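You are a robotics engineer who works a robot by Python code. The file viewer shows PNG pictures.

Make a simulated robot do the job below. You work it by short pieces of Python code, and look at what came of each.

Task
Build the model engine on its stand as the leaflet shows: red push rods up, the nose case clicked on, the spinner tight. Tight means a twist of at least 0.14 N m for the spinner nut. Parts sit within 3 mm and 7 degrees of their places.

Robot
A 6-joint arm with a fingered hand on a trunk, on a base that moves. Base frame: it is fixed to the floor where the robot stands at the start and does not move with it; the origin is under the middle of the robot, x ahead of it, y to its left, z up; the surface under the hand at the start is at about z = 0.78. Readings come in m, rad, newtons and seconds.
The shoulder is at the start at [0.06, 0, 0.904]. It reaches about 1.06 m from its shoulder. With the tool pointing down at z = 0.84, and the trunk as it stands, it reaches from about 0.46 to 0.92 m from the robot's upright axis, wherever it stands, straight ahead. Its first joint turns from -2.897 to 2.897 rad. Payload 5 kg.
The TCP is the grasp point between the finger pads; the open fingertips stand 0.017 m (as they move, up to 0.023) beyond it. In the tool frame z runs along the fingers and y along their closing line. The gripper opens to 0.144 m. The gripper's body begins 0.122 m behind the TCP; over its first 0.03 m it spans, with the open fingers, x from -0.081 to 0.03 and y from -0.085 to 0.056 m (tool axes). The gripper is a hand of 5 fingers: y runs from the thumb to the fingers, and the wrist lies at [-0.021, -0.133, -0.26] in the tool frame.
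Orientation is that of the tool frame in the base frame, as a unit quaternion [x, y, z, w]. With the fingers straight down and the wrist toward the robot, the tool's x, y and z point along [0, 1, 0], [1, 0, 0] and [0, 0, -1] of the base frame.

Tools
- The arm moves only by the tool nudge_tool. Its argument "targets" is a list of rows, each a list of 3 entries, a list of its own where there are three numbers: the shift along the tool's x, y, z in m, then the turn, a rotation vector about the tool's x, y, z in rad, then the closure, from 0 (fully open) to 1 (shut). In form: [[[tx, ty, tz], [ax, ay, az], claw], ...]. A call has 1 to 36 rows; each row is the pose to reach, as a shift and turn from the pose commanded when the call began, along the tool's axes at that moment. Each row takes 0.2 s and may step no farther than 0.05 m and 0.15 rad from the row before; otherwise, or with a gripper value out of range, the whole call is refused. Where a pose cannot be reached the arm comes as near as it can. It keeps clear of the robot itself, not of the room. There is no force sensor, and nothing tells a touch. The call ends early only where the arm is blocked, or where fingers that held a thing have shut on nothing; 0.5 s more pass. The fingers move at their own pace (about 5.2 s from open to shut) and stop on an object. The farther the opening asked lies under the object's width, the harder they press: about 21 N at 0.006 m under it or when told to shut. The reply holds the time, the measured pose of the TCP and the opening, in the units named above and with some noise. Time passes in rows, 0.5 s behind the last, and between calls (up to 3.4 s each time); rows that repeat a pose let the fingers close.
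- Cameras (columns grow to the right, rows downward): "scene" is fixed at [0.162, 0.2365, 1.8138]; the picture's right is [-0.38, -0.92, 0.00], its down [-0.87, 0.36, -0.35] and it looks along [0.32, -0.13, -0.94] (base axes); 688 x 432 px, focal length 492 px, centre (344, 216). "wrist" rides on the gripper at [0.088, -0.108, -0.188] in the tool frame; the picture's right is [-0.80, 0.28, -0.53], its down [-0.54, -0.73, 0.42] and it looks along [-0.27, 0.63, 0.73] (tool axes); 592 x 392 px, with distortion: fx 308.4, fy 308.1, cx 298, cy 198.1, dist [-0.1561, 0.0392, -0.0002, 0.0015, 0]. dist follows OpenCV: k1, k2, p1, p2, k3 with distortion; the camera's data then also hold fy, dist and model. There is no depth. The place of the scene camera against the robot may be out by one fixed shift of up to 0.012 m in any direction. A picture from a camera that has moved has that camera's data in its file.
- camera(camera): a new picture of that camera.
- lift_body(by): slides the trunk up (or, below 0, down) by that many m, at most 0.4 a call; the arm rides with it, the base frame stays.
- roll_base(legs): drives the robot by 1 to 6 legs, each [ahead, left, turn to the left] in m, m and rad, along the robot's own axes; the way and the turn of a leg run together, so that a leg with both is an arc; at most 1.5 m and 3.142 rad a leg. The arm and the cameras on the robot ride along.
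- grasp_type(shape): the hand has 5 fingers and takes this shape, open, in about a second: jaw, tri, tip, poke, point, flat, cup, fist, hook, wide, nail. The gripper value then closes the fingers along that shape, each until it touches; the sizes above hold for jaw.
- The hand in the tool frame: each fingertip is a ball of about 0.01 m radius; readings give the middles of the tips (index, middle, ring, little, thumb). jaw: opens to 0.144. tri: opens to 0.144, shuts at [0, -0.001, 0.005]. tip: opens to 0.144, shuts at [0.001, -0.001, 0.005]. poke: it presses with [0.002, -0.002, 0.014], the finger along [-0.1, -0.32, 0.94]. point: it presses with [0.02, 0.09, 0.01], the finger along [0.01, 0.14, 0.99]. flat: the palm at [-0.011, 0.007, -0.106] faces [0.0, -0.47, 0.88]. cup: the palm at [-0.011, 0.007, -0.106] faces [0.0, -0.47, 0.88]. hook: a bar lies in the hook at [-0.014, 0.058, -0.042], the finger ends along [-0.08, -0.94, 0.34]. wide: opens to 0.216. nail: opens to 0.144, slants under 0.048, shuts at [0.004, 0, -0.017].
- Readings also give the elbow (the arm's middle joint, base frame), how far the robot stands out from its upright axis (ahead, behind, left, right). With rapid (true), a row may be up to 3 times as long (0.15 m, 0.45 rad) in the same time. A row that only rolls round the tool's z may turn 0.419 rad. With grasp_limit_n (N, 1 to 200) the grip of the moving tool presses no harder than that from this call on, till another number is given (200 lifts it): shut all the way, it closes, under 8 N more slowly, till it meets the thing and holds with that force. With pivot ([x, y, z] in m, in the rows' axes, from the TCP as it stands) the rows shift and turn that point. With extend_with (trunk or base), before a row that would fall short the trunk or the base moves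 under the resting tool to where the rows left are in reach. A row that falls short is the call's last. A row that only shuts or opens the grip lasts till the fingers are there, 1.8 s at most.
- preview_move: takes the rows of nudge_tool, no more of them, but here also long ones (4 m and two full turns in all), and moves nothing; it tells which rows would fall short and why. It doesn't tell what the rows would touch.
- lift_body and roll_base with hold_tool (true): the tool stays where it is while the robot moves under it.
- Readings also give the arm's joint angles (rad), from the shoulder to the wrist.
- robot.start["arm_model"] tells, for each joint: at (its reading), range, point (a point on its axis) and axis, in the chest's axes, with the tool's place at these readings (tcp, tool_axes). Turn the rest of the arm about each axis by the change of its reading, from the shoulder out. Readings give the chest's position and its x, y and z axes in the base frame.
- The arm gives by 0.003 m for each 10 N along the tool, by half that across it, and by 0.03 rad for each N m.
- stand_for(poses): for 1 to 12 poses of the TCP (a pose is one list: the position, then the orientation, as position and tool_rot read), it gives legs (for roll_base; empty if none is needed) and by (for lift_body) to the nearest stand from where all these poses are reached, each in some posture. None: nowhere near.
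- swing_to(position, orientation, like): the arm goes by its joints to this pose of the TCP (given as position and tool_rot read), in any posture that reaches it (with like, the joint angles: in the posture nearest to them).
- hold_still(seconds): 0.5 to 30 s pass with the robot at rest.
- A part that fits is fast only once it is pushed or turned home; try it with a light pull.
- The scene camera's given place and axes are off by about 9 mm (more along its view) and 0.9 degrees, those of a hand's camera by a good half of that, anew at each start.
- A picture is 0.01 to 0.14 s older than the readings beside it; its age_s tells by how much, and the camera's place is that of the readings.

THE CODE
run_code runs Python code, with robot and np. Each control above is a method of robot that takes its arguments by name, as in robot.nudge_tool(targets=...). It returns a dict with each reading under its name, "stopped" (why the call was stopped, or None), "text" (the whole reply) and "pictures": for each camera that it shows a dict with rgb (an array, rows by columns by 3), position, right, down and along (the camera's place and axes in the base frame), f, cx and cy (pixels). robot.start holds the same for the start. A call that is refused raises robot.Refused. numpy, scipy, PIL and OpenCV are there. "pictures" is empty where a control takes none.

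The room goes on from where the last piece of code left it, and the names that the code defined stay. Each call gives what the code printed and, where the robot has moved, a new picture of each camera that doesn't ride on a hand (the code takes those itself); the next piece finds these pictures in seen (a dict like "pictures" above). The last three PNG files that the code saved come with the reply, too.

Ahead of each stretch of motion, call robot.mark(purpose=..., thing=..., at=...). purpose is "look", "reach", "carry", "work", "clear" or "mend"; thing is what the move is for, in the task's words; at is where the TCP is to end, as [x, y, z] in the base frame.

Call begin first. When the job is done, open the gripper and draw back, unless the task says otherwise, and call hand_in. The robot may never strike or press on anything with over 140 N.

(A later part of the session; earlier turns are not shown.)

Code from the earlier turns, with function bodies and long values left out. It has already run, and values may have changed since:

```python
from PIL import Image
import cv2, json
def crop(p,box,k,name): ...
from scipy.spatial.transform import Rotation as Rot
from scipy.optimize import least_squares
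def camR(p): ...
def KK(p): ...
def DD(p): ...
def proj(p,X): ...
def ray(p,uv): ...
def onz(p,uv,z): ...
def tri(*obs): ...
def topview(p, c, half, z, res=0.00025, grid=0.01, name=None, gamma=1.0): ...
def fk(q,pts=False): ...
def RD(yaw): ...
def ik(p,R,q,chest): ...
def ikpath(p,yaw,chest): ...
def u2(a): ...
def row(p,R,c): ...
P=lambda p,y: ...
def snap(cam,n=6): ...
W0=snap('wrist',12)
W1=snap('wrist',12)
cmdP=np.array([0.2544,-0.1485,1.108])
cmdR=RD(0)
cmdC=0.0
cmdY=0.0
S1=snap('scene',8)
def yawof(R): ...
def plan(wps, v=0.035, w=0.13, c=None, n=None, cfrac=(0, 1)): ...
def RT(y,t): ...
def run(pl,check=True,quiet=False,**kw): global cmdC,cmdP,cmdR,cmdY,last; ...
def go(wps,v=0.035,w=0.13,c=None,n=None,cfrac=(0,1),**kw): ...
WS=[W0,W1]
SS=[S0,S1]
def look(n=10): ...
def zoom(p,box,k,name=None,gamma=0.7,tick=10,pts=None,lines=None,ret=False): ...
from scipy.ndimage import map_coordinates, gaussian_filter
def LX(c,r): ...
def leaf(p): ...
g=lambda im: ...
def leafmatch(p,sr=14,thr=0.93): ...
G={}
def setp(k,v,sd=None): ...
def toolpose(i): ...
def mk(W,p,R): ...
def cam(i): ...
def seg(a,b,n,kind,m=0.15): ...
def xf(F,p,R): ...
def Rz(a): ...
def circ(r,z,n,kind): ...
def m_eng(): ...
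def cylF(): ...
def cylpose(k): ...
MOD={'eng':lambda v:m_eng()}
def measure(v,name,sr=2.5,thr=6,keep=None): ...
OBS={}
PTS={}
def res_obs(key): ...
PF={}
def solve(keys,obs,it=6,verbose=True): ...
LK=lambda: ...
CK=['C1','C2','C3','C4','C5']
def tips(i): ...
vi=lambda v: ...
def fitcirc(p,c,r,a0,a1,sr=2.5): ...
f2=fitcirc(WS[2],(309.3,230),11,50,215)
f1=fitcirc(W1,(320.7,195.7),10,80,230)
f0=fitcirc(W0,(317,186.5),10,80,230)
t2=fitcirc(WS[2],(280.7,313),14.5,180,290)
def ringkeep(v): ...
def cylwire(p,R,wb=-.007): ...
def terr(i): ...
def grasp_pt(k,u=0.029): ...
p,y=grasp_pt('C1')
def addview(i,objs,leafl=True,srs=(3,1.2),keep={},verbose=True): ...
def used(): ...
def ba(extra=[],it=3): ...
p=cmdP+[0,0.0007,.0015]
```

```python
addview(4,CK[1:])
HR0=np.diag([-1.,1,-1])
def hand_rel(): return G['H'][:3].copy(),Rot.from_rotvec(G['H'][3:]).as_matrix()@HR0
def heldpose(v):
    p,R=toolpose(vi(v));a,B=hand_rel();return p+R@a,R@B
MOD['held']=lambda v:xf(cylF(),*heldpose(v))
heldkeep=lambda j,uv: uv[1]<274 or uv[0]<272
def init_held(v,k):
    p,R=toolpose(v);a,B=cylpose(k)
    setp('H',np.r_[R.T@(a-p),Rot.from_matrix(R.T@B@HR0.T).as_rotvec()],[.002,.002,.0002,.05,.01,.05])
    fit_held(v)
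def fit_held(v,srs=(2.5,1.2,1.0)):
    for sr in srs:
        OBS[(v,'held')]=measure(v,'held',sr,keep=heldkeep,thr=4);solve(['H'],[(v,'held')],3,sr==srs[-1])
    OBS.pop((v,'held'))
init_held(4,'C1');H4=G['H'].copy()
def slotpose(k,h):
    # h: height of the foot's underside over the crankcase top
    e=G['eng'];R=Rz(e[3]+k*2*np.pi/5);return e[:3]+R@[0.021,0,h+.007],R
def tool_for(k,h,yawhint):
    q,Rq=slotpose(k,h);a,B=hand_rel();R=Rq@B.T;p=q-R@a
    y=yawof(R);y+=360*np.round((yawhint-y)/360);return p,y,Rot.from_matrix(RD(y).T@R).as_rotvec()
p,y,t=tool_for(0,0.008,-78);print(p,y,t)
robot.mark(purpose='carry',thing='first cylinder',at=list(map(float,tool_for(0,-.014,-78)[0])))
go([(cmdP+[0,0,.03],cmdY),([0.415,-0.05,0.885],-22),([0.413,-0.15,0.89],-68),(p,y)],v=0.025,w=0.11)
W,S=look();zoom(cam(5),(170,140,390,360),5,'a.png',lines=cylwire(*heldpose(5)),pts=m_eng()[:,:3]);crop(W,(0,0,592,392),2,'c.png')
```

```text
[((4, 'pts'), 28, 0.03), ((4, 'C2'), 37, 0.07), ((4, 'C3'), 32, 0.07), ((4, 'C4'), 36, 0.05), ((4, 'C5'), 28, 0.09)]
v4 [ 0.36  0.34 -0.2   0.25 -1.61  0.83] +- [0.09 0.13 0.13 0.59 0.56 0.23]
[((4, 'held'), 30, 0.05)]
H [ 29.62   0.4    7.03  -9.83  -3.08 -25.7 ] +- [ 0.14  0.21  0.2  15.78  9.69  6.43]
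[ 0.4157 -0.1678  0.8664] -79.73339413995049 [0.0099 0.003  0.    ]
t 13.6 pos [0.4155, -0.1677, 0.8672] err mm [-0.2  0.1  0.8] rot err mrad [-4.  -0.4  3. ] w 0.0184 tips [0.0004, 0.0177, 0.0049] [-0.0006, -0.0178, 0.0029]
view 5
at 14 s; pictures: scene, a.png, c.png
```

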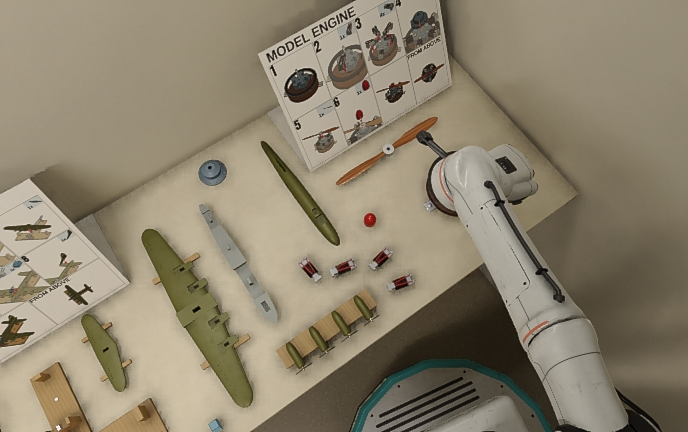

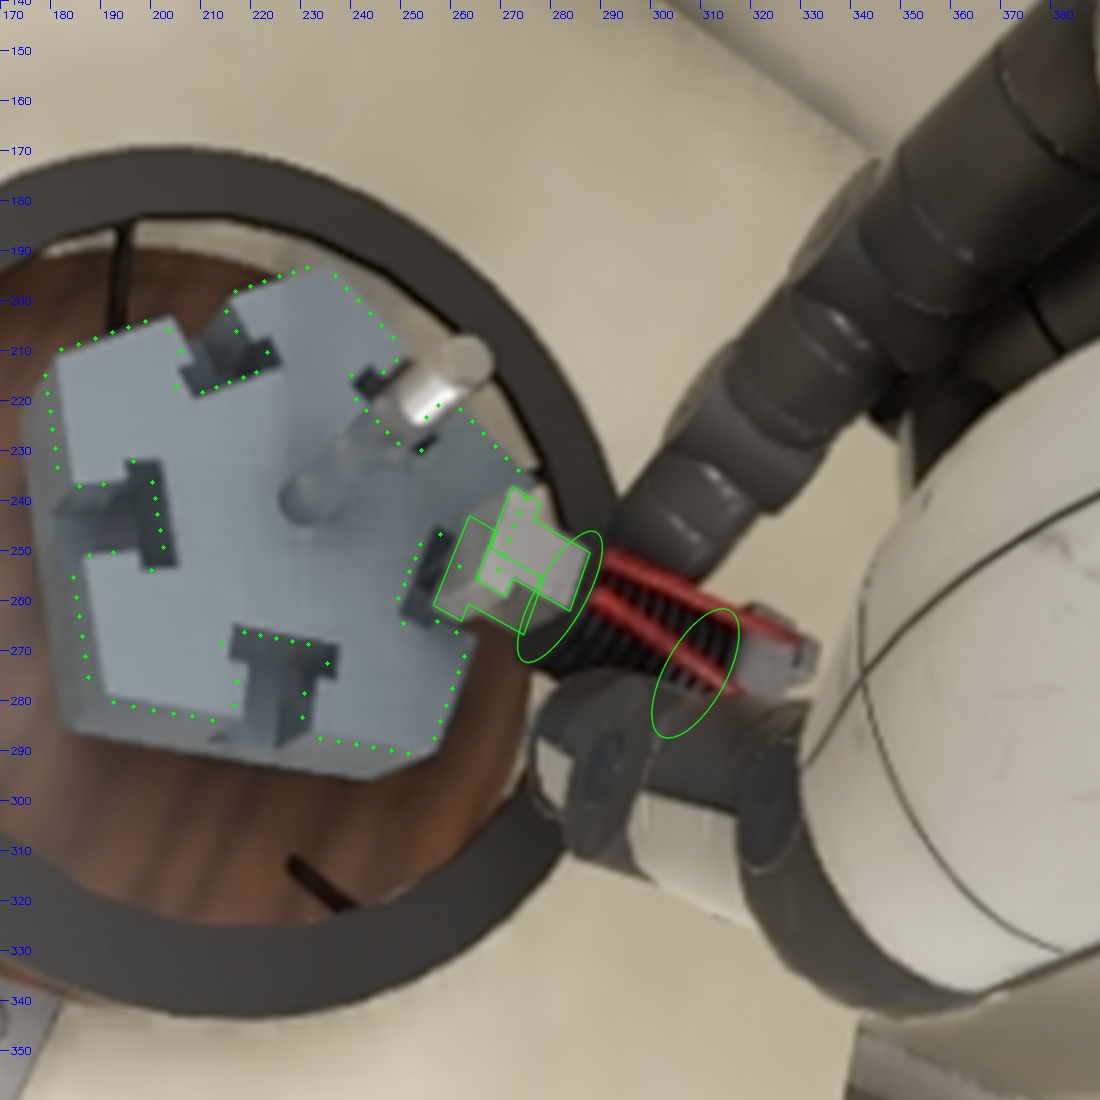

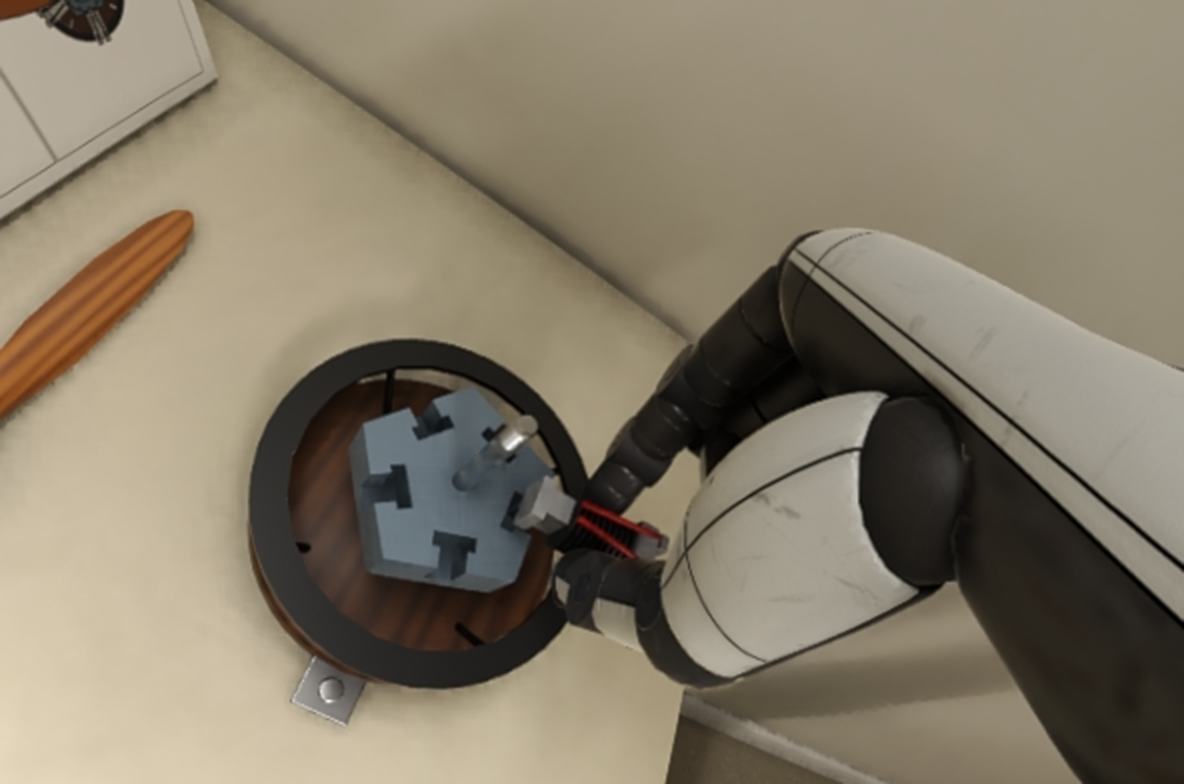

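```python
_m_eng=m_eng
def m_eng():
    a,n,t,r1,r0,dz,Ro,Ri=G['engd'];e=G['eng']
    F=np.vstack([seg([r1,-n,0],[r1,-t,0],1,1),seg([r1,t,0],[r1,n,0],1,1)])
    return np.vstack([_m_eng()]+[xf(F,e[:3],Rz(e[3]+k*2*np.pi/5)) for k in range(5)])
HANDPOLY=np.array([(254,262),(262,238),(272,233),(288,240),(300,215),(345,165),(400,110),(592,110),(592,392),(480,392),(470,310),(360,348),(275,315),(268,275)],np.float32)
nothand=lambda j,uv: cv2.pointPolygonTest(HANDPOLY,(float(uv[0]),float(uv[1])),False)<0
_ringkeep=ringkeep
def ringkeep(v):
    f=_ringkeep(v);return lambda j,uv:f(j,uv) and nothand(j,uv)
addview(5,['eng','ring'],leafl=False,keep={'eng':nothand},srs=(3,1.2,1));ba(it=4);terr(5)
addview(4,CK[1:]);init_held(4,'C1');H4=G['H'].copy()
setp('H',H4,[.0005,.0005,.0005,.05,.03,.03]);fit_held(5)
def rel(v,k):
    q,Rq=slotpose(k,0);p,R=heldpose(v);pb=p+R@[.005,0,-.007]
    d=Rq.T@(pb-q)-[.005,0,-.007];rv=Rot.from_matrix(Rq.T@R).as_rotvec()
    print('foot underside vs slot (radial,side,height) mm',np.round(d*1e3,2),'roll,pitch,yaw deg',np.round(np.degrees(rv),2));return d,rv
rel(5,0)
def engwire(dz=0):
    a,n,t,r1,r0=G['engd'][:5];h=a*np.tan(np.pi/5);e=G['eng']
    P=np.array([[a,-h],[a,-n],[r1,-n],[r1,-t],[r0,-t],[r0,t],[r1,t],[r1,n],[a,n],[a,h]]);P=np.c_[P,np.full(len(P),dz)]
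    return [P@Rz(e[3]+k*2*np.pi/5).T+e[:3] for k in range(5)]
zoom(cam(5),(235,215,345,300),10,'a.png',lines=cylwire(*heldpose(5))+engwire(),pts=MOD['held'](5)[:,:3]);zoom(cam(5),(235,215,345,300),10,'b.png')
zoom(cam(5),(170,185,280,305),8,'c.png',pts=np.vstack([w[[1,8]] for w in engwire(-.014)]))
```

```text
[((5, 'eng'), 99, 0.26), ((5, 'ring'), 47, 0.12)]
v5 [ 0.91  1.43  0.53  0.9  -0.54  0.07] +- [0.3  0.22 0.2  1.06 1.2  1.24]
[((0, 'pts'), 68, 0.02), ((1, 'pts'), 60, 0.02), ((2, 'pts'), 38, 0.03), (('s0', 'pts'), 64, 0.03), (('s1', 'pts'), 4, 0.12), ((3, 'pts'), 28, 0.03), ((4, 'pts'), 28, 0.02), ((0, 'eng'), 111, 0.08), ((1, 'eng'), 93, 0.11), (('s0', 'eng'), 111, 0.09), ((0, 'C1'), 37, 0.08), ((0, 'C2'), 20, 0.04), ((0, 'C3'), 1, 0.09), ((1, 'C1'), 28, 0.09), ((1, 'C2'), 36, 0.07), ((1, 'C3'), 36, 0.04), ((1, 'C4'), 36, 0.1), ((1, 'C5'), 34, 0.07), ((2, 'C1'), 35, 0.07), ((2, 'C2'), 37, 0.06), ((2, 'C3'), 37, 0.05), ((2, 'C4'), 37, 0.05), ((2, 'C5'), 37, 0.05), ((0, 'ring'), 62, 0.09), ((1, 'ring'), 54, 0.14), (('s0', 'ring'), 57, 0.08), ((3, 'C1'), 35, 0.07), ((3, 'C2'), 37, 0.07), ((3, 'C3'), 32, 0.08), ((3, 'C4'), 36, 0.05), ((3, 'C5'), 27, 0.09), ((4, 'C2'), 37, 0.07), ((4, 'C3'), 32, 0.07), ((4, 'C4'), 36, 0.06), ((4, 'C5'), 28, 0.09), ((5, 'eng'), 99, 0.09), ((5, 'ring'), 47, 0.12)]
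mount [ 2.93  0.68  1.29 -0.92 -4.02 -4.56] +- [0.49 0.76 0.77 1.54 1.39 2.55]
scene [-7.73 15.41  0.16  0.86  5.54 -4.68] +- [2.75 2.37 2.03 2.02 2.39 2.67]
eng [  464.56  -158.59   845.07 -2935.56] +- [0.52 0.55 0.86 2.9 ]
engd [34.11  5.14  8.18 26.15 20.78 19.   70.5  57.5 ] +- [0.07 0.05 0.07 0.1  0.06 3.   3.   3.  ]
ring [20.06 72.65 59.28] +- [0.22 0.14 0.12]
cz [793.12  -7.11] +- [ 1.49 11.6 ]
cd [ 8.09  5.12  5.27  7.03  3.08  7.12 11.84 12.16 43.  ] +- [0.03 0.02 0.05 1.17 0.03 0.03 1.16 1.2  2.  ]
v0 [-0.25 -0.16 -0.37 -0.59 -0.07  0.37] +- [0.44 0.46 0.44 1.11 1.16 0.96]
v1 [-0.09 -0.35  0.01 -1.51  1.25 -0.68] +- [0.44 0.48 0.46 1.01 1.04 0.91]
v2 [ 0.42 -0.04  0.66  0.17  0.43 -0.74] +- [0.33 0.34 0.33 1.06 1.04 0.9 ]
v3 [-0.31 -0.1  -0.43  0.21  0.13 -0.  ] +- [0.34 0.34 0.34 1.   1.06 0.9 ]
v4 [ 0.3   0.12 -0.23 -0.   -1.1   0.49] +- [0.34 0.34 0.35 1.04 1.08 0.9 ]
v5 [ 0.03  0.51  0.36  0.02 -0.05 -0.12] +- [0.55 0.46 0.41 1.39 1.5  1.55]
C1 [  416.68    27.9  -1556.41] +- [0.64 0.53 4.27]
C2 [  366.99    99.37 -1198.42] +- [0.75 0.55 3.41]
C3 [  314.62    84.54 -1612.11] +- [0.72 0.57 2.81]
C4 [  389.62   182.68 -1545.03] +- [0.93 0.65 3.75]
C5 [386.52 211.22 298.78] +- [1.   0.69 4.04]
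view 5 fit-cmd mm [-2.53 -1.02  0.52] mrad [-4.4  1.2  3.4] | camread-cmd [-2.55 -1.54  0.17] [-4.4  1.2  3.5] | tcpread-cmd [-0.21  0.08  0.84]
[((4, 'pts'), 28, 0.02), ((4, 'C2'), 37, 0.08), ((4, 'C3'), 32, 0.08), ((4, 'C4'), 36, 0.06), ((4, 'C5'), 28, 0.09)]
v4 [ 0.3   0.11 -0.23  0.04 -1.08  0.49] +- [0.09 0.13 0.13 0.59 0.56 0.23]
[((4, 'held'), 30, 0.06)]
H [ 29.85  -0.6    6.16 -12.18  -4.79 -26.9 ] +- [ 0.14  0.21  0.2  15.82  9.69  6.42]
[((5, 'held'), 32, 0.1)]
H [ 29.9   -0.57   6.08  -3.76  -4.   -24.39] +- [ 0.22  0.27  0.41 14.4  21.41 12.09]
foot underside vs slot (radial,side,height) mm [ 1.53 -0.3   8.7 ] roll,pitch,yaw deg [ 0.45 -0.35  0.05]
at 14 s; pictures: a.png, b.png, c.png
```

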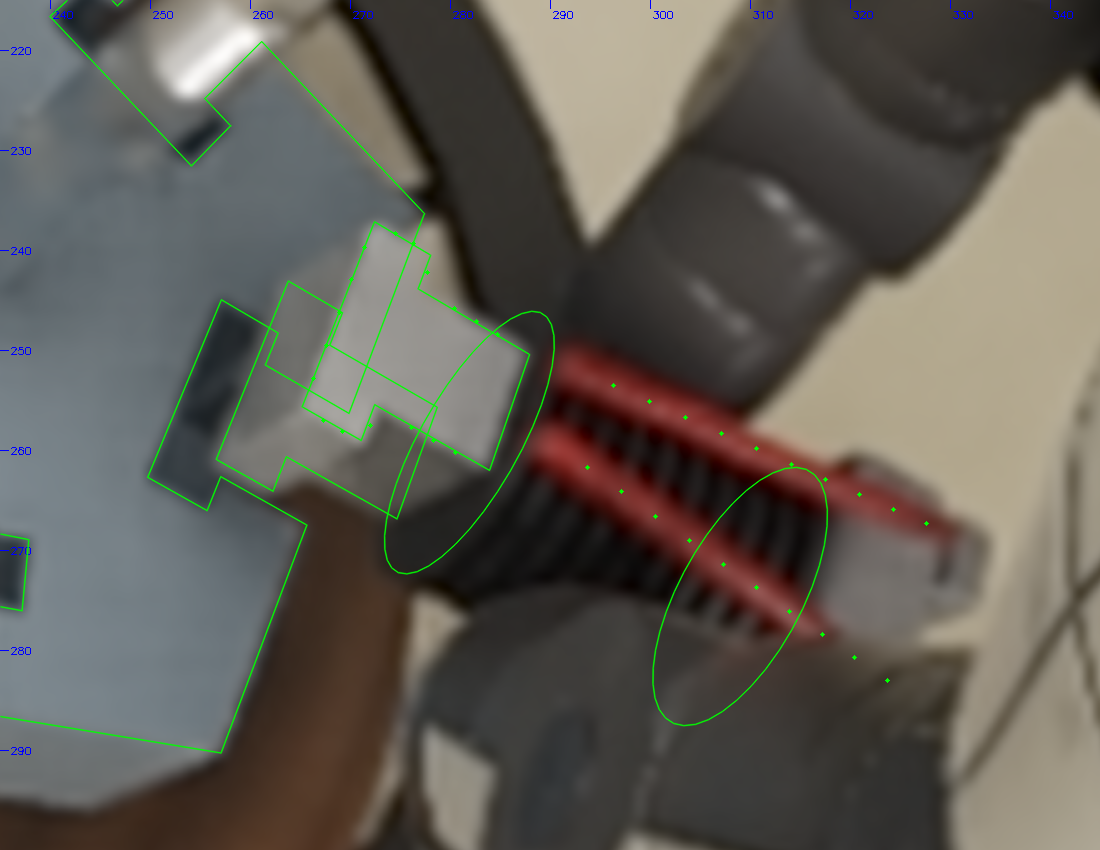

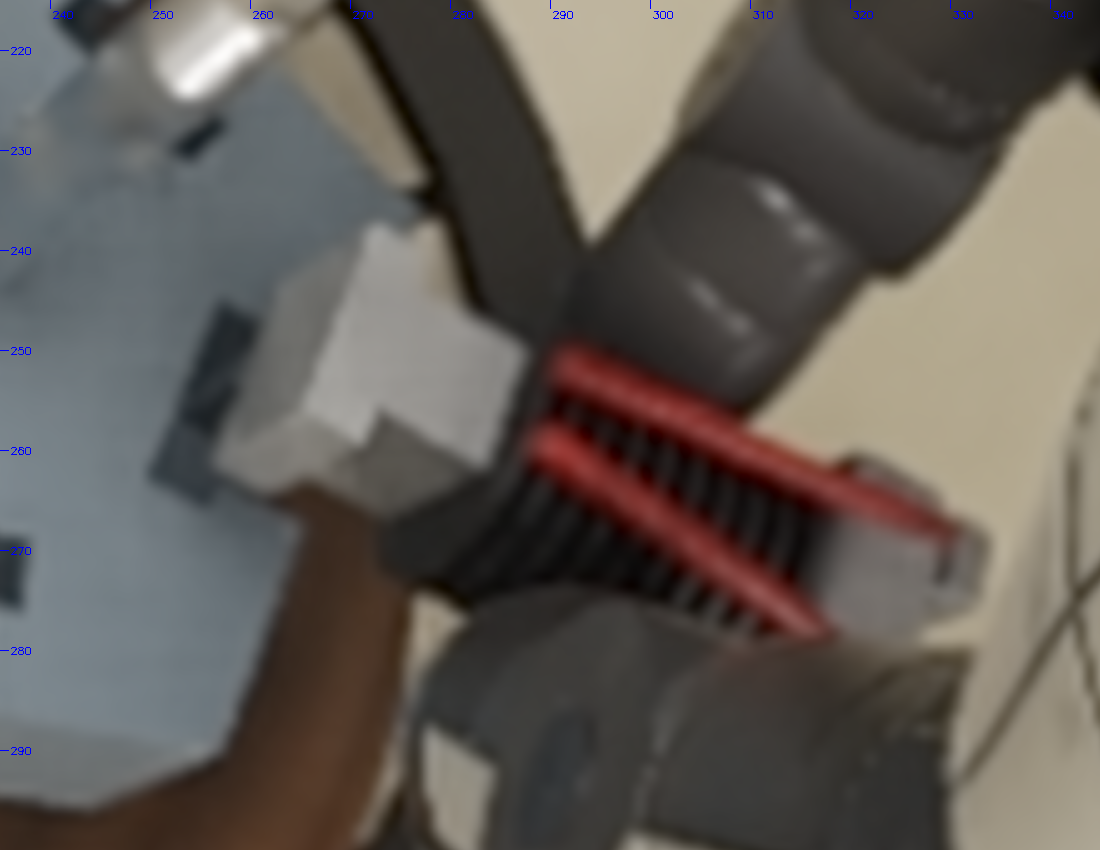

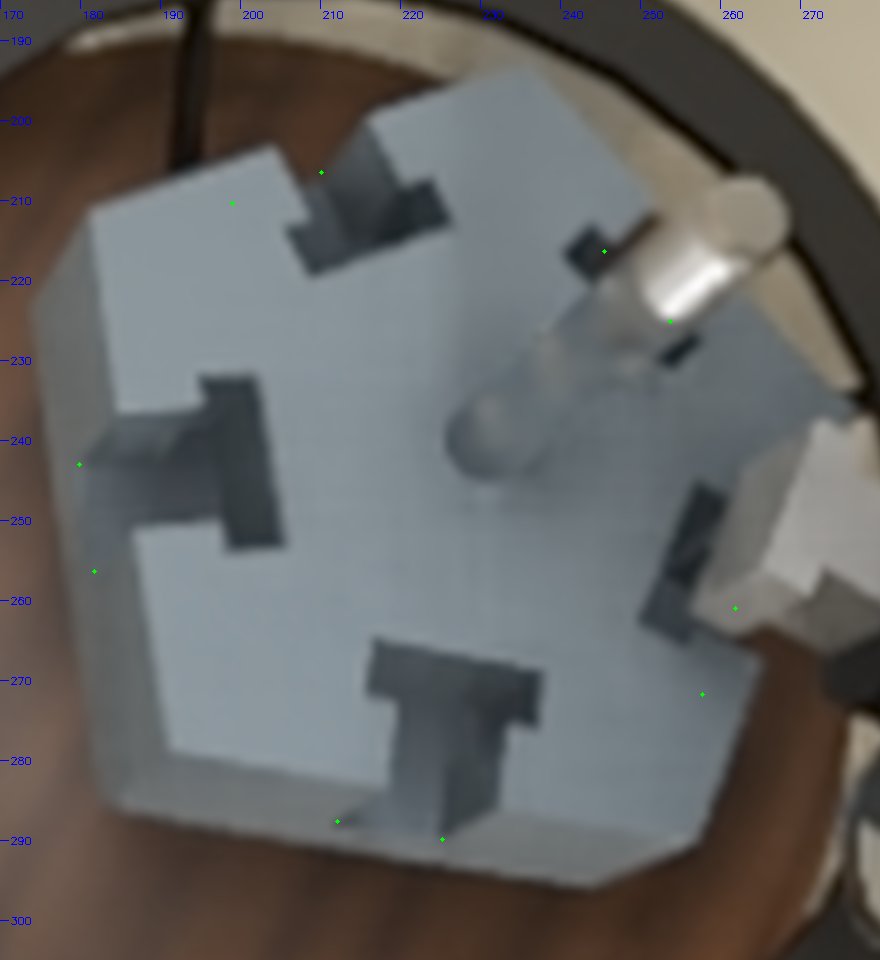

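```python
def tilt(): return Rot.from_matrix(RD(cmdY).T@cmdR).as_rotvec()
def corr(v,k,h,rot=(0,0,1),dxy=(0,0)):
    # new command that puts the foot over slot k at height h
    q,Rq=slotpose(k,h);p,R=heldpose(v);tp,tR=toolpose(v)
    rv=Rot.from_matrix(Rq.T@R).as_rotvec()*np.array(rot);dR=Rot.from_rotvec(-Rq@rv).as_matrix()
    pb=p+R@[.005,0,-.007];qb=q+Rq@[.005+dxy[0],dxy[1],-.007]
    tp2=qb+dR@(tp-pb);R2=dR@cmdR;y=yawof(R2);y+=360*np.round((cmdY-y)/360)
    return cmdP+tp2-tp,y,Rot.from_matrix(RD(y).T@R2).as_rotvec()
def check(k,objs=('eng','ring'),keep=None,pic=True):
    W,S=look();v=len(WS)-1
    addview(v,list(objs),leafl=False,keep=keep or {'eng':nothand},srs=(2.5,1.2,1));terr(v);fit_held(v);d=rel(v,k)
    if pic: Image.fromarray(np.hstack([zoom(cam(v),(235,215,315,290),8,lines=cylwire(*heldpose(v))[:2]+engwire(),ret=True),zoom(cam(v),(235,215,315,290),8,ret=True)])).save('a.png')
    return v
go([corr(5,0,.002)],n=3)
v=check(0)
```

```text
t 14.4 pos [0.418, -0.1678, 0.8605] err mm [ 0.7 -0.1  0.8] rot err mrad [-4.  -0.4  4. ] w 0.0184 tips [0.0004, 0.0177, 0.0049] [-0.0006, -0.0178, 0.0029]
view 6
[((6, 'eng'), 91, 0.12), ((6, 'ring'), 44, 0.09)]
v6 [-0.19  0.76  0.14 -1.75  0.79 -0.52] +- [0.28 0.21 0.19 1.03 1.18 1.17]
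view 6 fit-cmd mm [-1.82 -1.05  0.81] mrad [-3.7  2.5  3.8] | camread-cmd [-1.41 -1.52  0.4 ] [-2.   1.7  4.3] | tcpread-cmd [ 0.73 -0.07  0.85]
[((6, 'held'), 33, 0.08)]
H [ 29.92  -0.61   6.13   0.71  -0.64 -26.5 ] +- [ 0.2   0.27  0.41 14.12 19.4  11.05]
foot underside vs slot (radial,side,height) mm [-0.72  0.09  2.18] roll,pitch,yaw deg [ 0.14 -0.22  0.15]
at 14 s; pictures: scene, a.png
```

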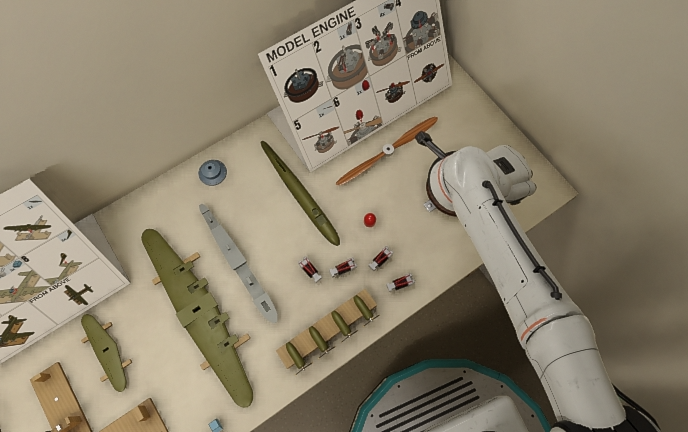

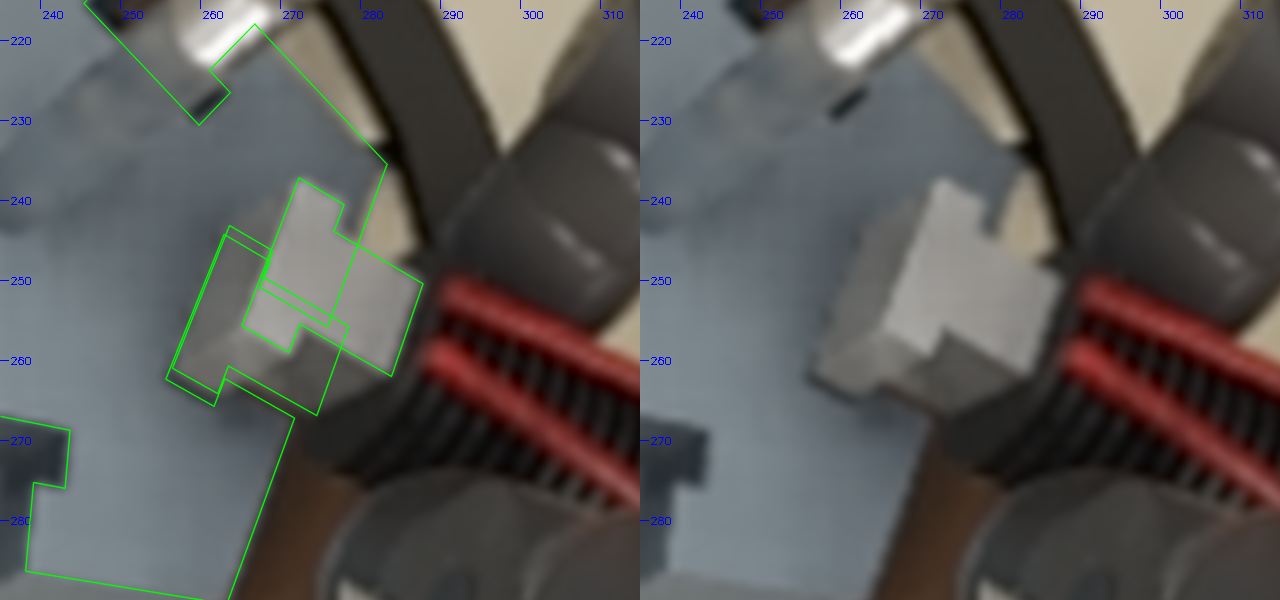

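```python
run([corr(v,0,h)+(cmdC,) for h in (.0012,-.0003,-.002)])
v=check(0)
```

```text
t 15.3 pos [0.4167, -0.169, 0.8563] err mm [ 0.2 -1.3  0.8] rot err mrad [-4.2  1.6 -3.4] w 0.0184 tips [0.0004, 0.0177, 0.0049] [-0.0006, -0.0178, 0.0029]
view 7
[((7, 'eng'), 90, 0.14), ((7, 'ring'), 44, 0.09)]
v7 [-0.53 -0.16 -0.19 -1.    1.38  0.15] +- [0.28 0.2  0.19 1.02 1.16 1.16]
view 7 fit-cmd mm [-2.36 -1.39  0.59] mrad [-5.5  2.6 -2.9] | camread-cmd [-1.59 -1.03  0.56] [-4.5  1.2 -3. ] | tcpread-cmd [ 0.17 -1.27  0.83]
[((7, 'held'), 33, 0.08)]
H [ 29.91  -0.66   6.15   5.3   -2.71 -25.47] +- [ 0.2   0.27  0.41 13.86 19.3  11.05]
foot underside vs slot (radial,side,height) mm [ 0.62  0.33 -2.24] roll,pitch,yaw deg [-0.03 -0.36 -0.44]
at 15 s; pictures: scene, a.png
```

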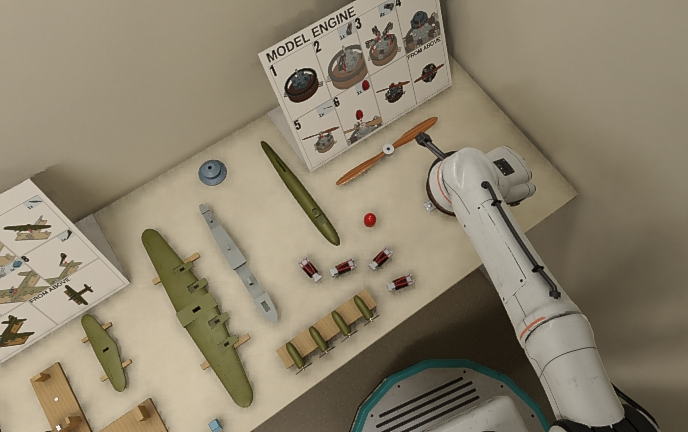

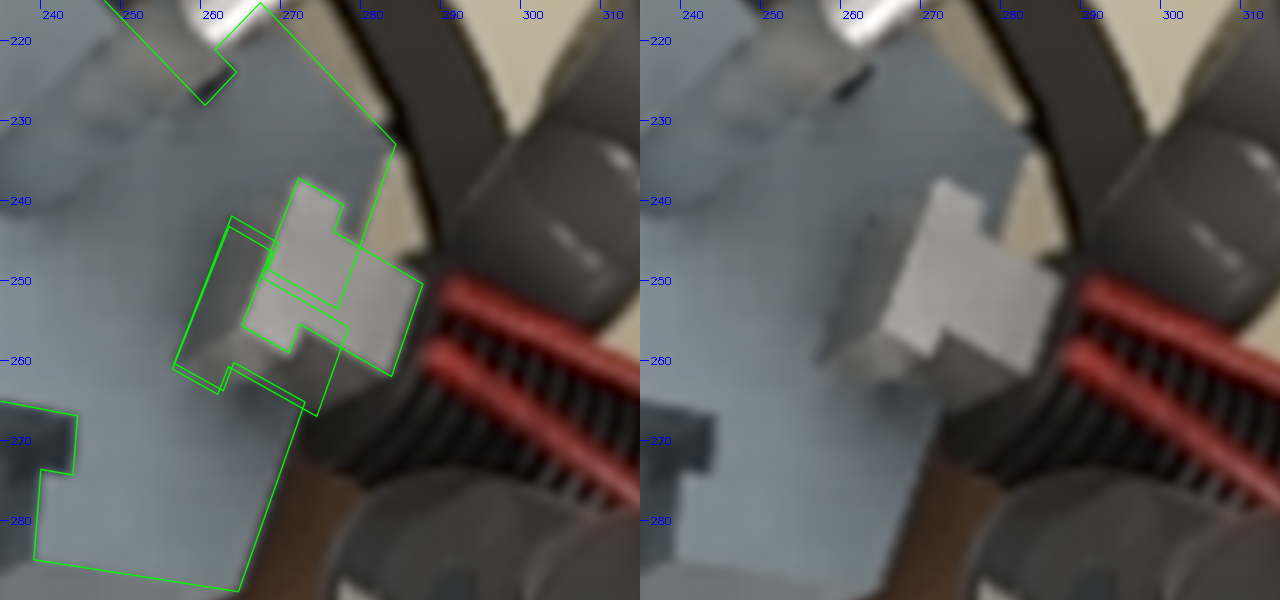

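```python
go([corr(v,0,-.0145,rot=(0,0,0),dxy=(.0004,.0002))],n=6)
v=check(0)
```

```text
t 16.9 pos [0.4148, -0.1676, 0.8442] err mm [-1.9 -0.   1. ] rot err mrad [-4.2  1.6 -3.4] w 0.0184 tips [0.0004, 0.0177, 0.0049] [-0.0006, -0.0178, 0.0029]
view 8
[((8, 'eng'), 85, 0.12), ((8, 'ring'), 42, 0.11)]
v8 [-1.21 -0.23 -0.46 -0.15  0.94 -1.03] +- [0.26 0.19 0.19 1.01 1.17 1.17]
view 8 fit-cmd mm [-2.85 -1.27  1.33] mrad [-4.8  3.1 -3.1] | camread-cmd [-1.34 -1.09  1.7 ] [-4.6  2.1 -2.1] | tcpread-cmd [-1.92 -0.04  0.99]
[((8, 'held'), 33, 0.06)]
H [ 30.08  -0.34   6.05   4.93   6.75 -21.4 ] +- [ 0.2   0.27  0.41 13.63 19.63 11.3 ]
foot underside vs slot (radial,side,height) mm [  0.64   0.28 -13.71] roll,pitch,yaw deg [-0.04  0.16 -0.69]
at 17 s; pictures: scene, a.png
```

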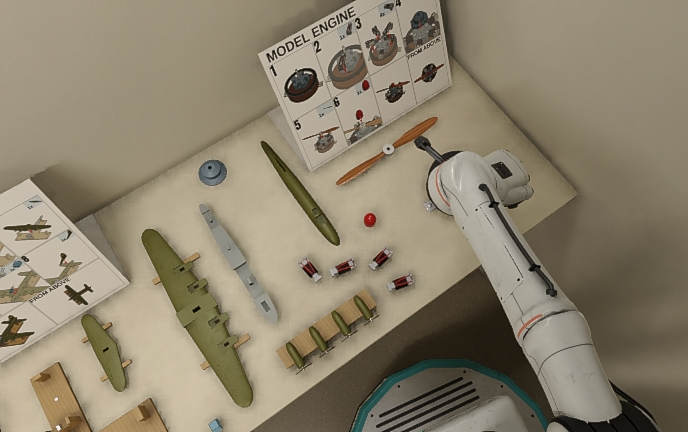

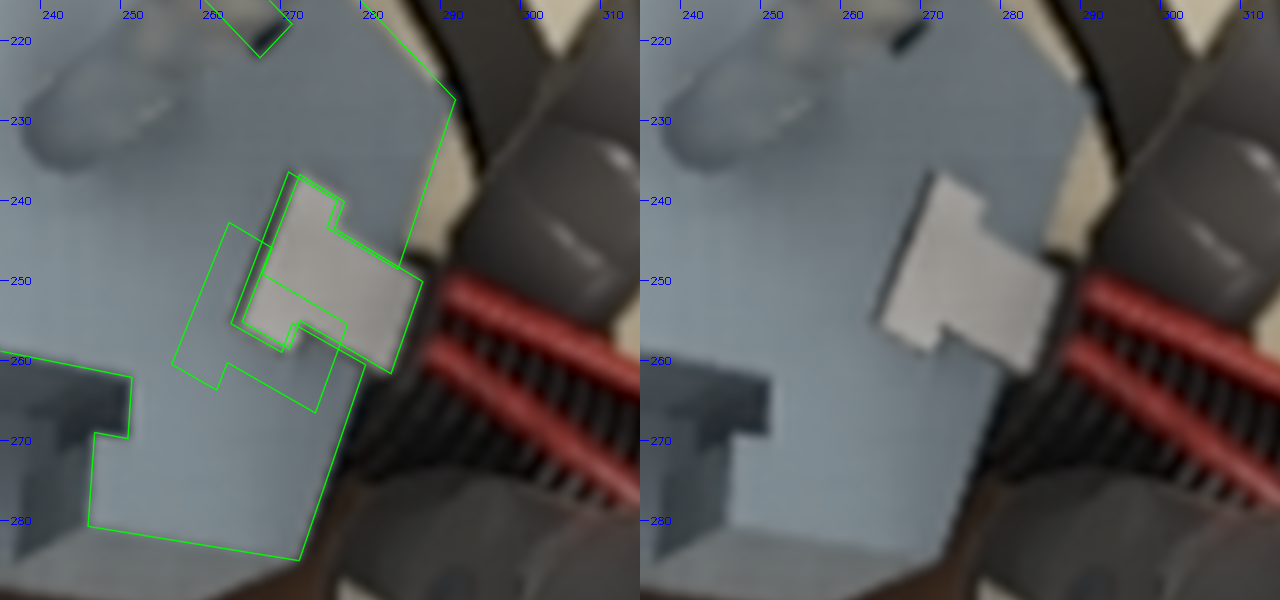

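```python
Z3=np.zeros(3);FL=lambda p:list(map(float,p))
def grasp_pt(k,u=0.029):
    p,R=cylpose(k);q=p+R[:,0]*u;q[2]=0.8000;return q,np.degrees(G[k][2])+90
def opened(c,wps,**kw):
    # one row that opens, then the path
    global cmdC
    first=(cmdP.copy(),cmdY,tilt(),c);old=cmdC;cmdC=c;pl=plan(wps,**kw);cmdC=old;return first,pl
def pick(k,thing,via,yaw=None,rest=None,prev='cylinder'):
    p,y=grasp_pt(k);y=y if yaw is None else yaw
    first,pl=opened(0.76,[(cmdP+[0,0,.03],cmdY)]+via+[(p+[0,0,.035],y),(p,y)],v=0.025,w=0.11)
    robot.mark(purpose='clear',thing=prev,at=FL(cmdP));run([first])
    robot.mark(purpose='reach',thing=thing,at=FL(p));run(pl+[(p,y,Z3,.80),(p,y,Z3,.93)])
    look();v=len(WS)-1;addview(v,rest);terr(v);return v
v=pick('C3','second cylinder',[([0.39,-0.11,0.89],-58),([0.325,0.03,0.87],-10)],rest=['C2','C4'])
init_held(v,'C3');zoom(cam(v),(200,180,360,340),6,'a.png',lines=cylwire(*heldpose(v)));zoom(SS[-1],(415,140,505,230),9,'b.png')
```

```text
t 18.4 pos [0.4146, -0.1675, 0.8442] err mm [-2.1  0.1  1. ] rot err mrad [-4.2  1.6 -3.4] w 0.0351 tips [-0.0001, 0.0273, 0.0064] [-0.0001, -0.0276, 0.0042]
t 25.6 pos [0.3142, 0.0559, 0.8026] err mm [0.8 0.3 2.6] rot err mrad [2.9 2.8 1.7] w 0.015 tips [0.0005, 0.0163, 0.0047] [0.0001, -0.0182, 0.0047]
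view 9
[((9, 'pts'), 32, 0.05), ((9, 'C2'), 32, 0.08), ((9, 'C4'), 31, 0.11)]
v9 [ 0.04 -0.25 -0.01 -0.08 -1.74 -0.19] +- [0.17 0.23 0.36 0.83 0.83 0.42]
view 9 fit-cmd mm [-1.01 -0.1   2.13] mrad [ 3.1  0.7 -0.8] | camread-cmd [-1.37  0.18  1.96] [ 3.2  2.4 -0.6] | tcpread-cmd [0.77 0.34 2.6 ]
[((9, 'held'), 32, 0.04)]
H [ 29.03  -2.48   9.12   2.4  -12.56 -52.55] +- [ 0.13  0.18  0.2  14.65  9.52  6.12]
at 26 s; pictures: scene, a.png, b.png
```

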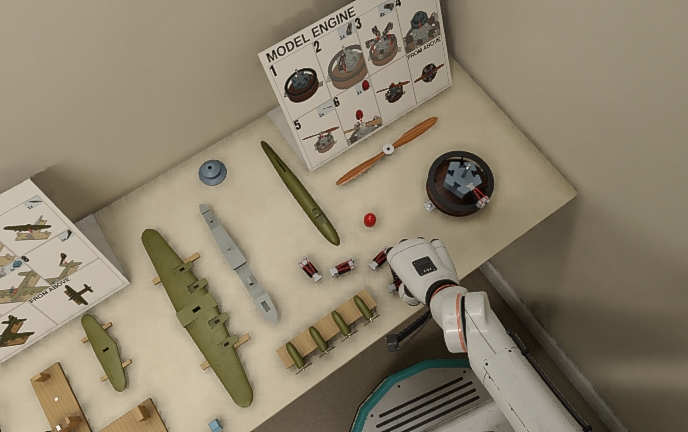

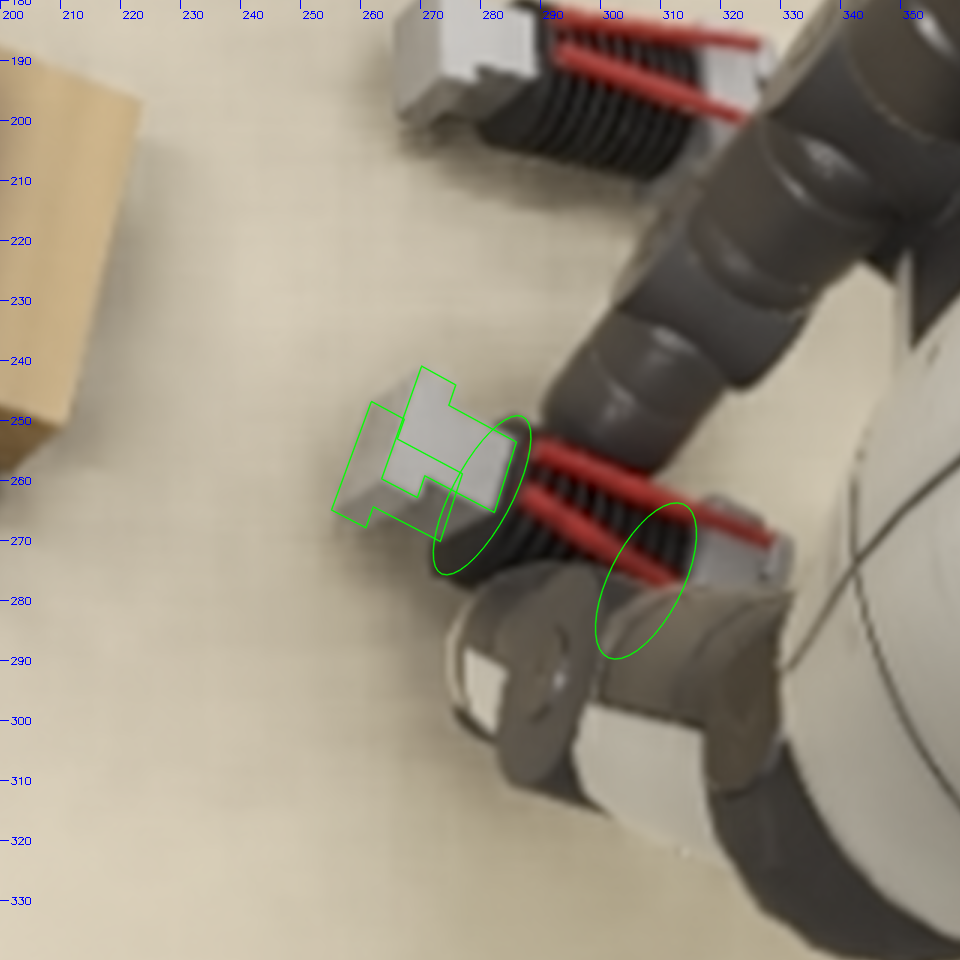

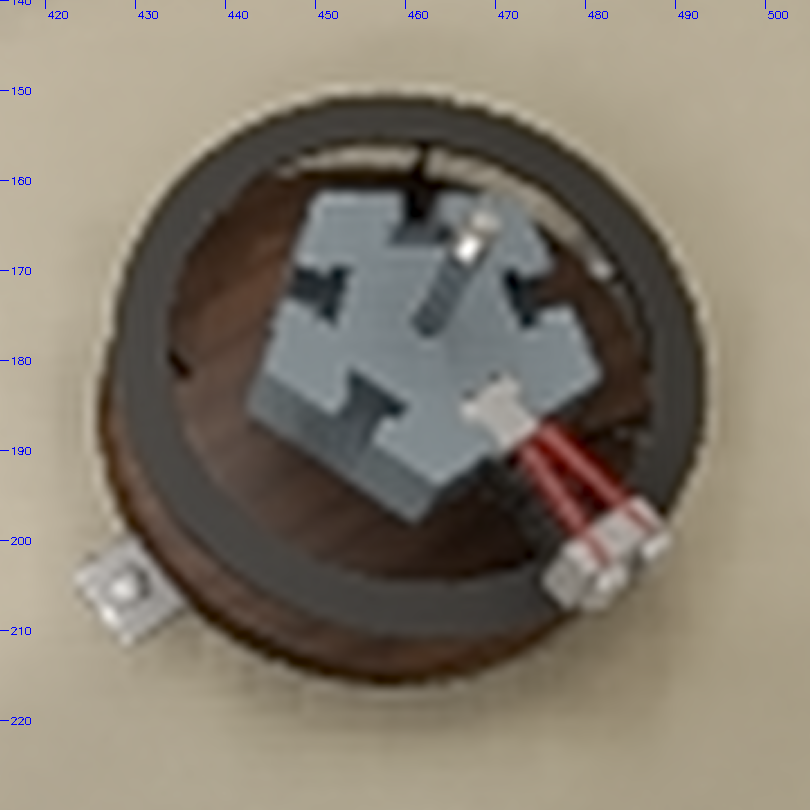

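```python
H9=G['H'].copy()
robot.mark(purpose='carry',thing='second cylinder',at=FL(tool_for(1,-.014,-6)[0]))
go([(cmdP+[0,0,.012],cmdY)],n=3)
look();v=len(WS)-1;addview(v,['C2','C4']);terr(v)
setp('H',H9,[.0005,.001,.002,.05,.03,.03]);fit_held(v)
zoom(cam(v),(200,180,360,340),6,'a.png',lines=cylwire(*heldpose(v)))
```

```text
t 26.7 pos [0.3138, 0.0554, 0.8126] err mm [ 0.4 -0.2  0.6] rot err mrad [ 2.8 -0.1  1.7] w 0.0152 tips [0.0022, 0.017, 0.0061] [0.0012, -0.0187, 0.0031]
view 10
[((10, 'pts'), 34, 0.04), ((10, 'C2'), 34, 0.11), ((10, 'C4'), 30, 0.12)]
v10 [-0.08 -0.31 -0.22  0.39 -0.34 -0.56] +- [0.17 0.24 0.38 0.83 0.84 0.41]
view 10 fit-cmd mm [-1.05 -0.52  1.7 ] mrad [ 2.9  0.1 -1.1] | camread-cmd [-0.98 -0.22  1.92] [ 2.5  0.5 -0.5] | tcpread-cmd [ 0.37 -0.16  0.6 ]
[((10, 'held'), 32, 0.05)]
H [ 29.17  -2.34   9.62  13.35 -24.33 -46.56] +- [ 0.33  0.56  0.94 14.83 19.92 11.01]
at 27 s; pictures: scene, a.png
```

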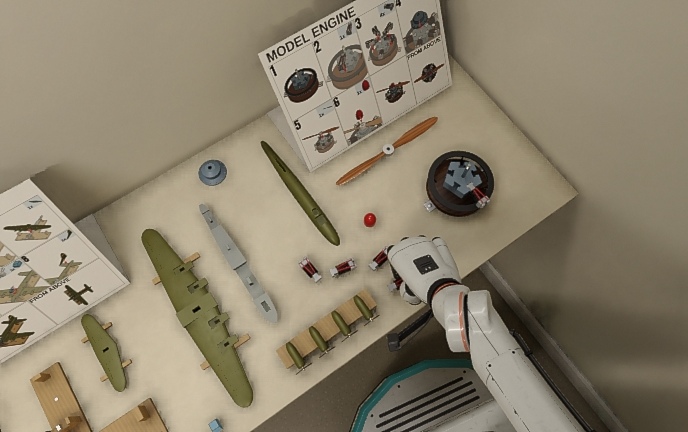

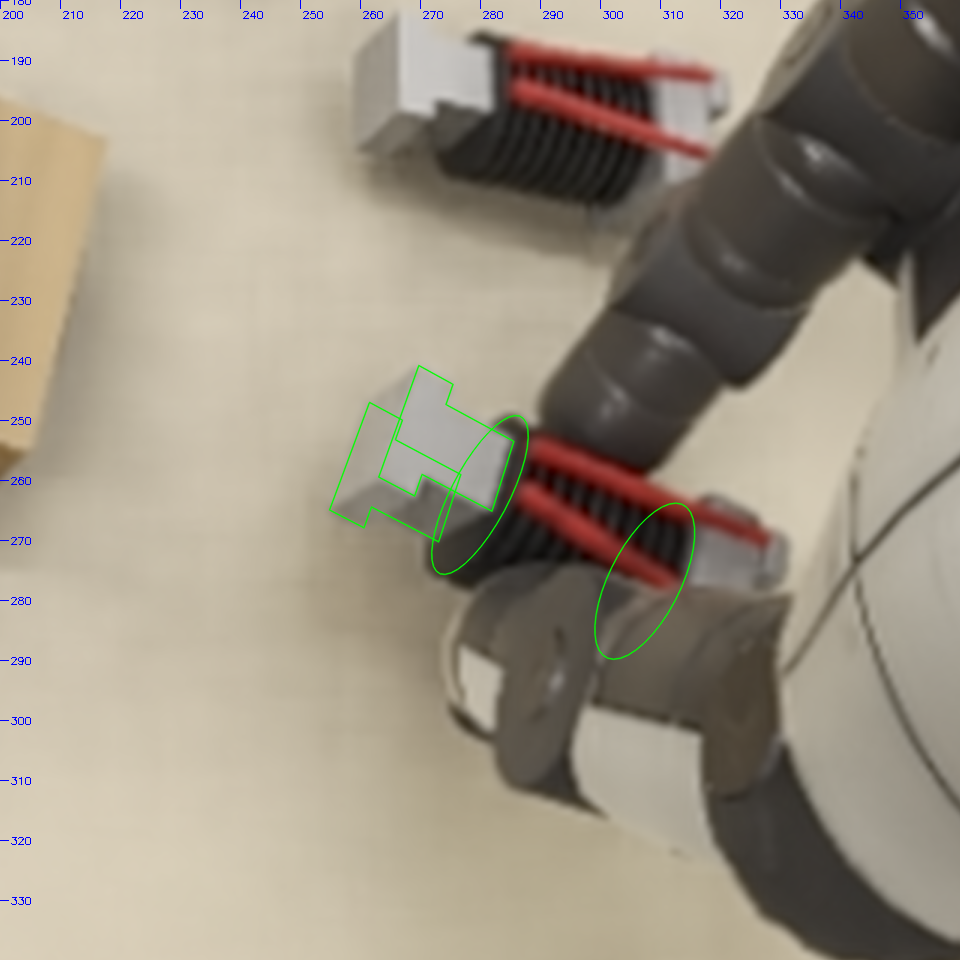

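```python
H10=G['H'].copy();H10[2]=.0094
setp('H',H10,[.0005,.0005,.0005,.05,.03,.03])
p,y,t=tool_for(1,0.005,-6);print(p,y,t)
go([(cmdP+[0.003,-.003,.02],cmdY),([0.375,-0.11,0.89],-6),([0.432,-0.205,0.89],y),(p,y,t*[.5,.7,0])],v=0.025,w=0.11)
v=check(1)
```

```text
[ 0.46   -0.2088  0.8658] -8.87254951120974 [-0.0128  0.0246 -0.0002]
t 31.0 pos [0.4581, -0.2111, 0.8663] err mm [-1.9 -2.3  0.5] rot err mrad [-2.6 -0.6  1.9] w 0.0151 tips [0.0022, 0.017, 0.0061] [0.0012, -0.0187, 0.0031]
view 11
[((11, 'eng'), 89, 0.1), ((11, 'ring'), 53, 0.1)]
v11 [ 0.07  0.08 -0.12 -0.89 -0.02 -1.78] +- [0.23 0.29 0.19 1.15 1.05 1.25]
view 11 fit-cmd mm [-1.98 -2.01  1.25] mrad [-2.8 -0.5  2.9] | camread-cmd [-1.87 -1.75  1.27] [-2.  -0.5  4.7] | tcpread-cmd [-1.87 -2.25  0.52]
[((11, 'held'), 32, 0.04)]
H [ 29.52  -2.1    9.36   9.09 -19.3  -36.29] +- [ 0.2   0.26  0.42 14.26 19.97 11.01]
foot underside vs slot (radial,side,height) mm [ 2.   -1.67  6.04] roll,pitch,yaw deg [-0.09 -0.28 -0.43]
at 31 s; pictures: scene, a.png
```

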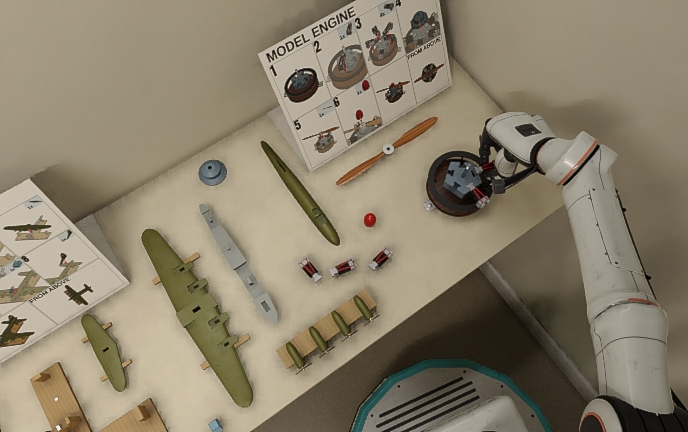

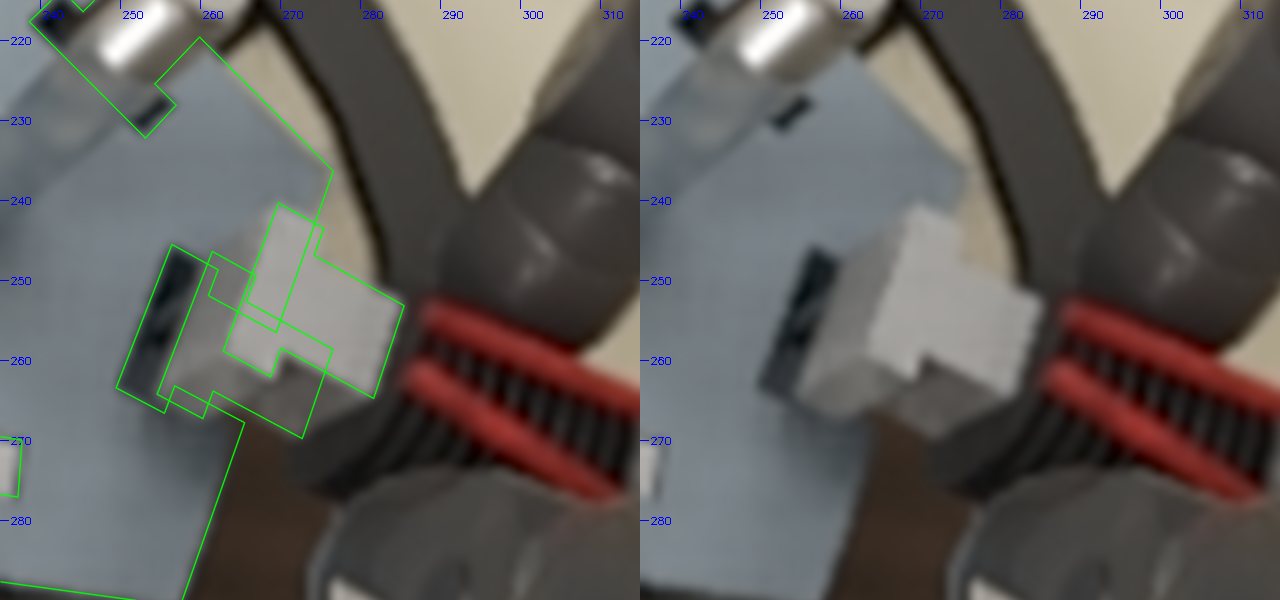

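```python
DXY=(.0002,.0001)
go([corr(v,1,.0018,rot=(0,0,0),dxy=(.0005,-.0002))],n=3)
v=check(1)
```

```text
t 32.1 pos [0.4618, -0.2085, 0.8616] err mm [ 0.2 -1.   0.1] rot err mrad [-2.4  2.2  2. ] w 0.0151 tips [0.0022, 0.017, 0.0061] [0.0012, -0.0187, 0.0031]
view 12
[((12, 'eng'), 78, 0.09), ((12, 'ring'), 50, 0.13)]
v12 [-0.    0.39 -0.35  0.31 -0.45 -0.23] +- [0.22 0.28 0.19 1.17 1.06 1.22]
view 12 fit-cmd mm [-1.46 -1.09  0.63] mrad [-2.1  1.   1.9] | camread-cmd [-1.52 -1.51  0.97] [-2.4  1.4  2.1] | tcpread-cmd [ 0.21 -0.98  0.06]
[((12, 'held'), 32, 0.06)]
H [ 29.49  -2.08   9.31   6.56 -23.3  -34.14] +- [ 0.21  0.26  0.41 14.25 20.05 11.04]
foot underside vs slot (radial,side,height) mm [-0.42  0.24  1.27] roll,pitch,yaw deg [-0.04 -0.48 -0.62]
at 32 s; pictures: scene, a.png
```

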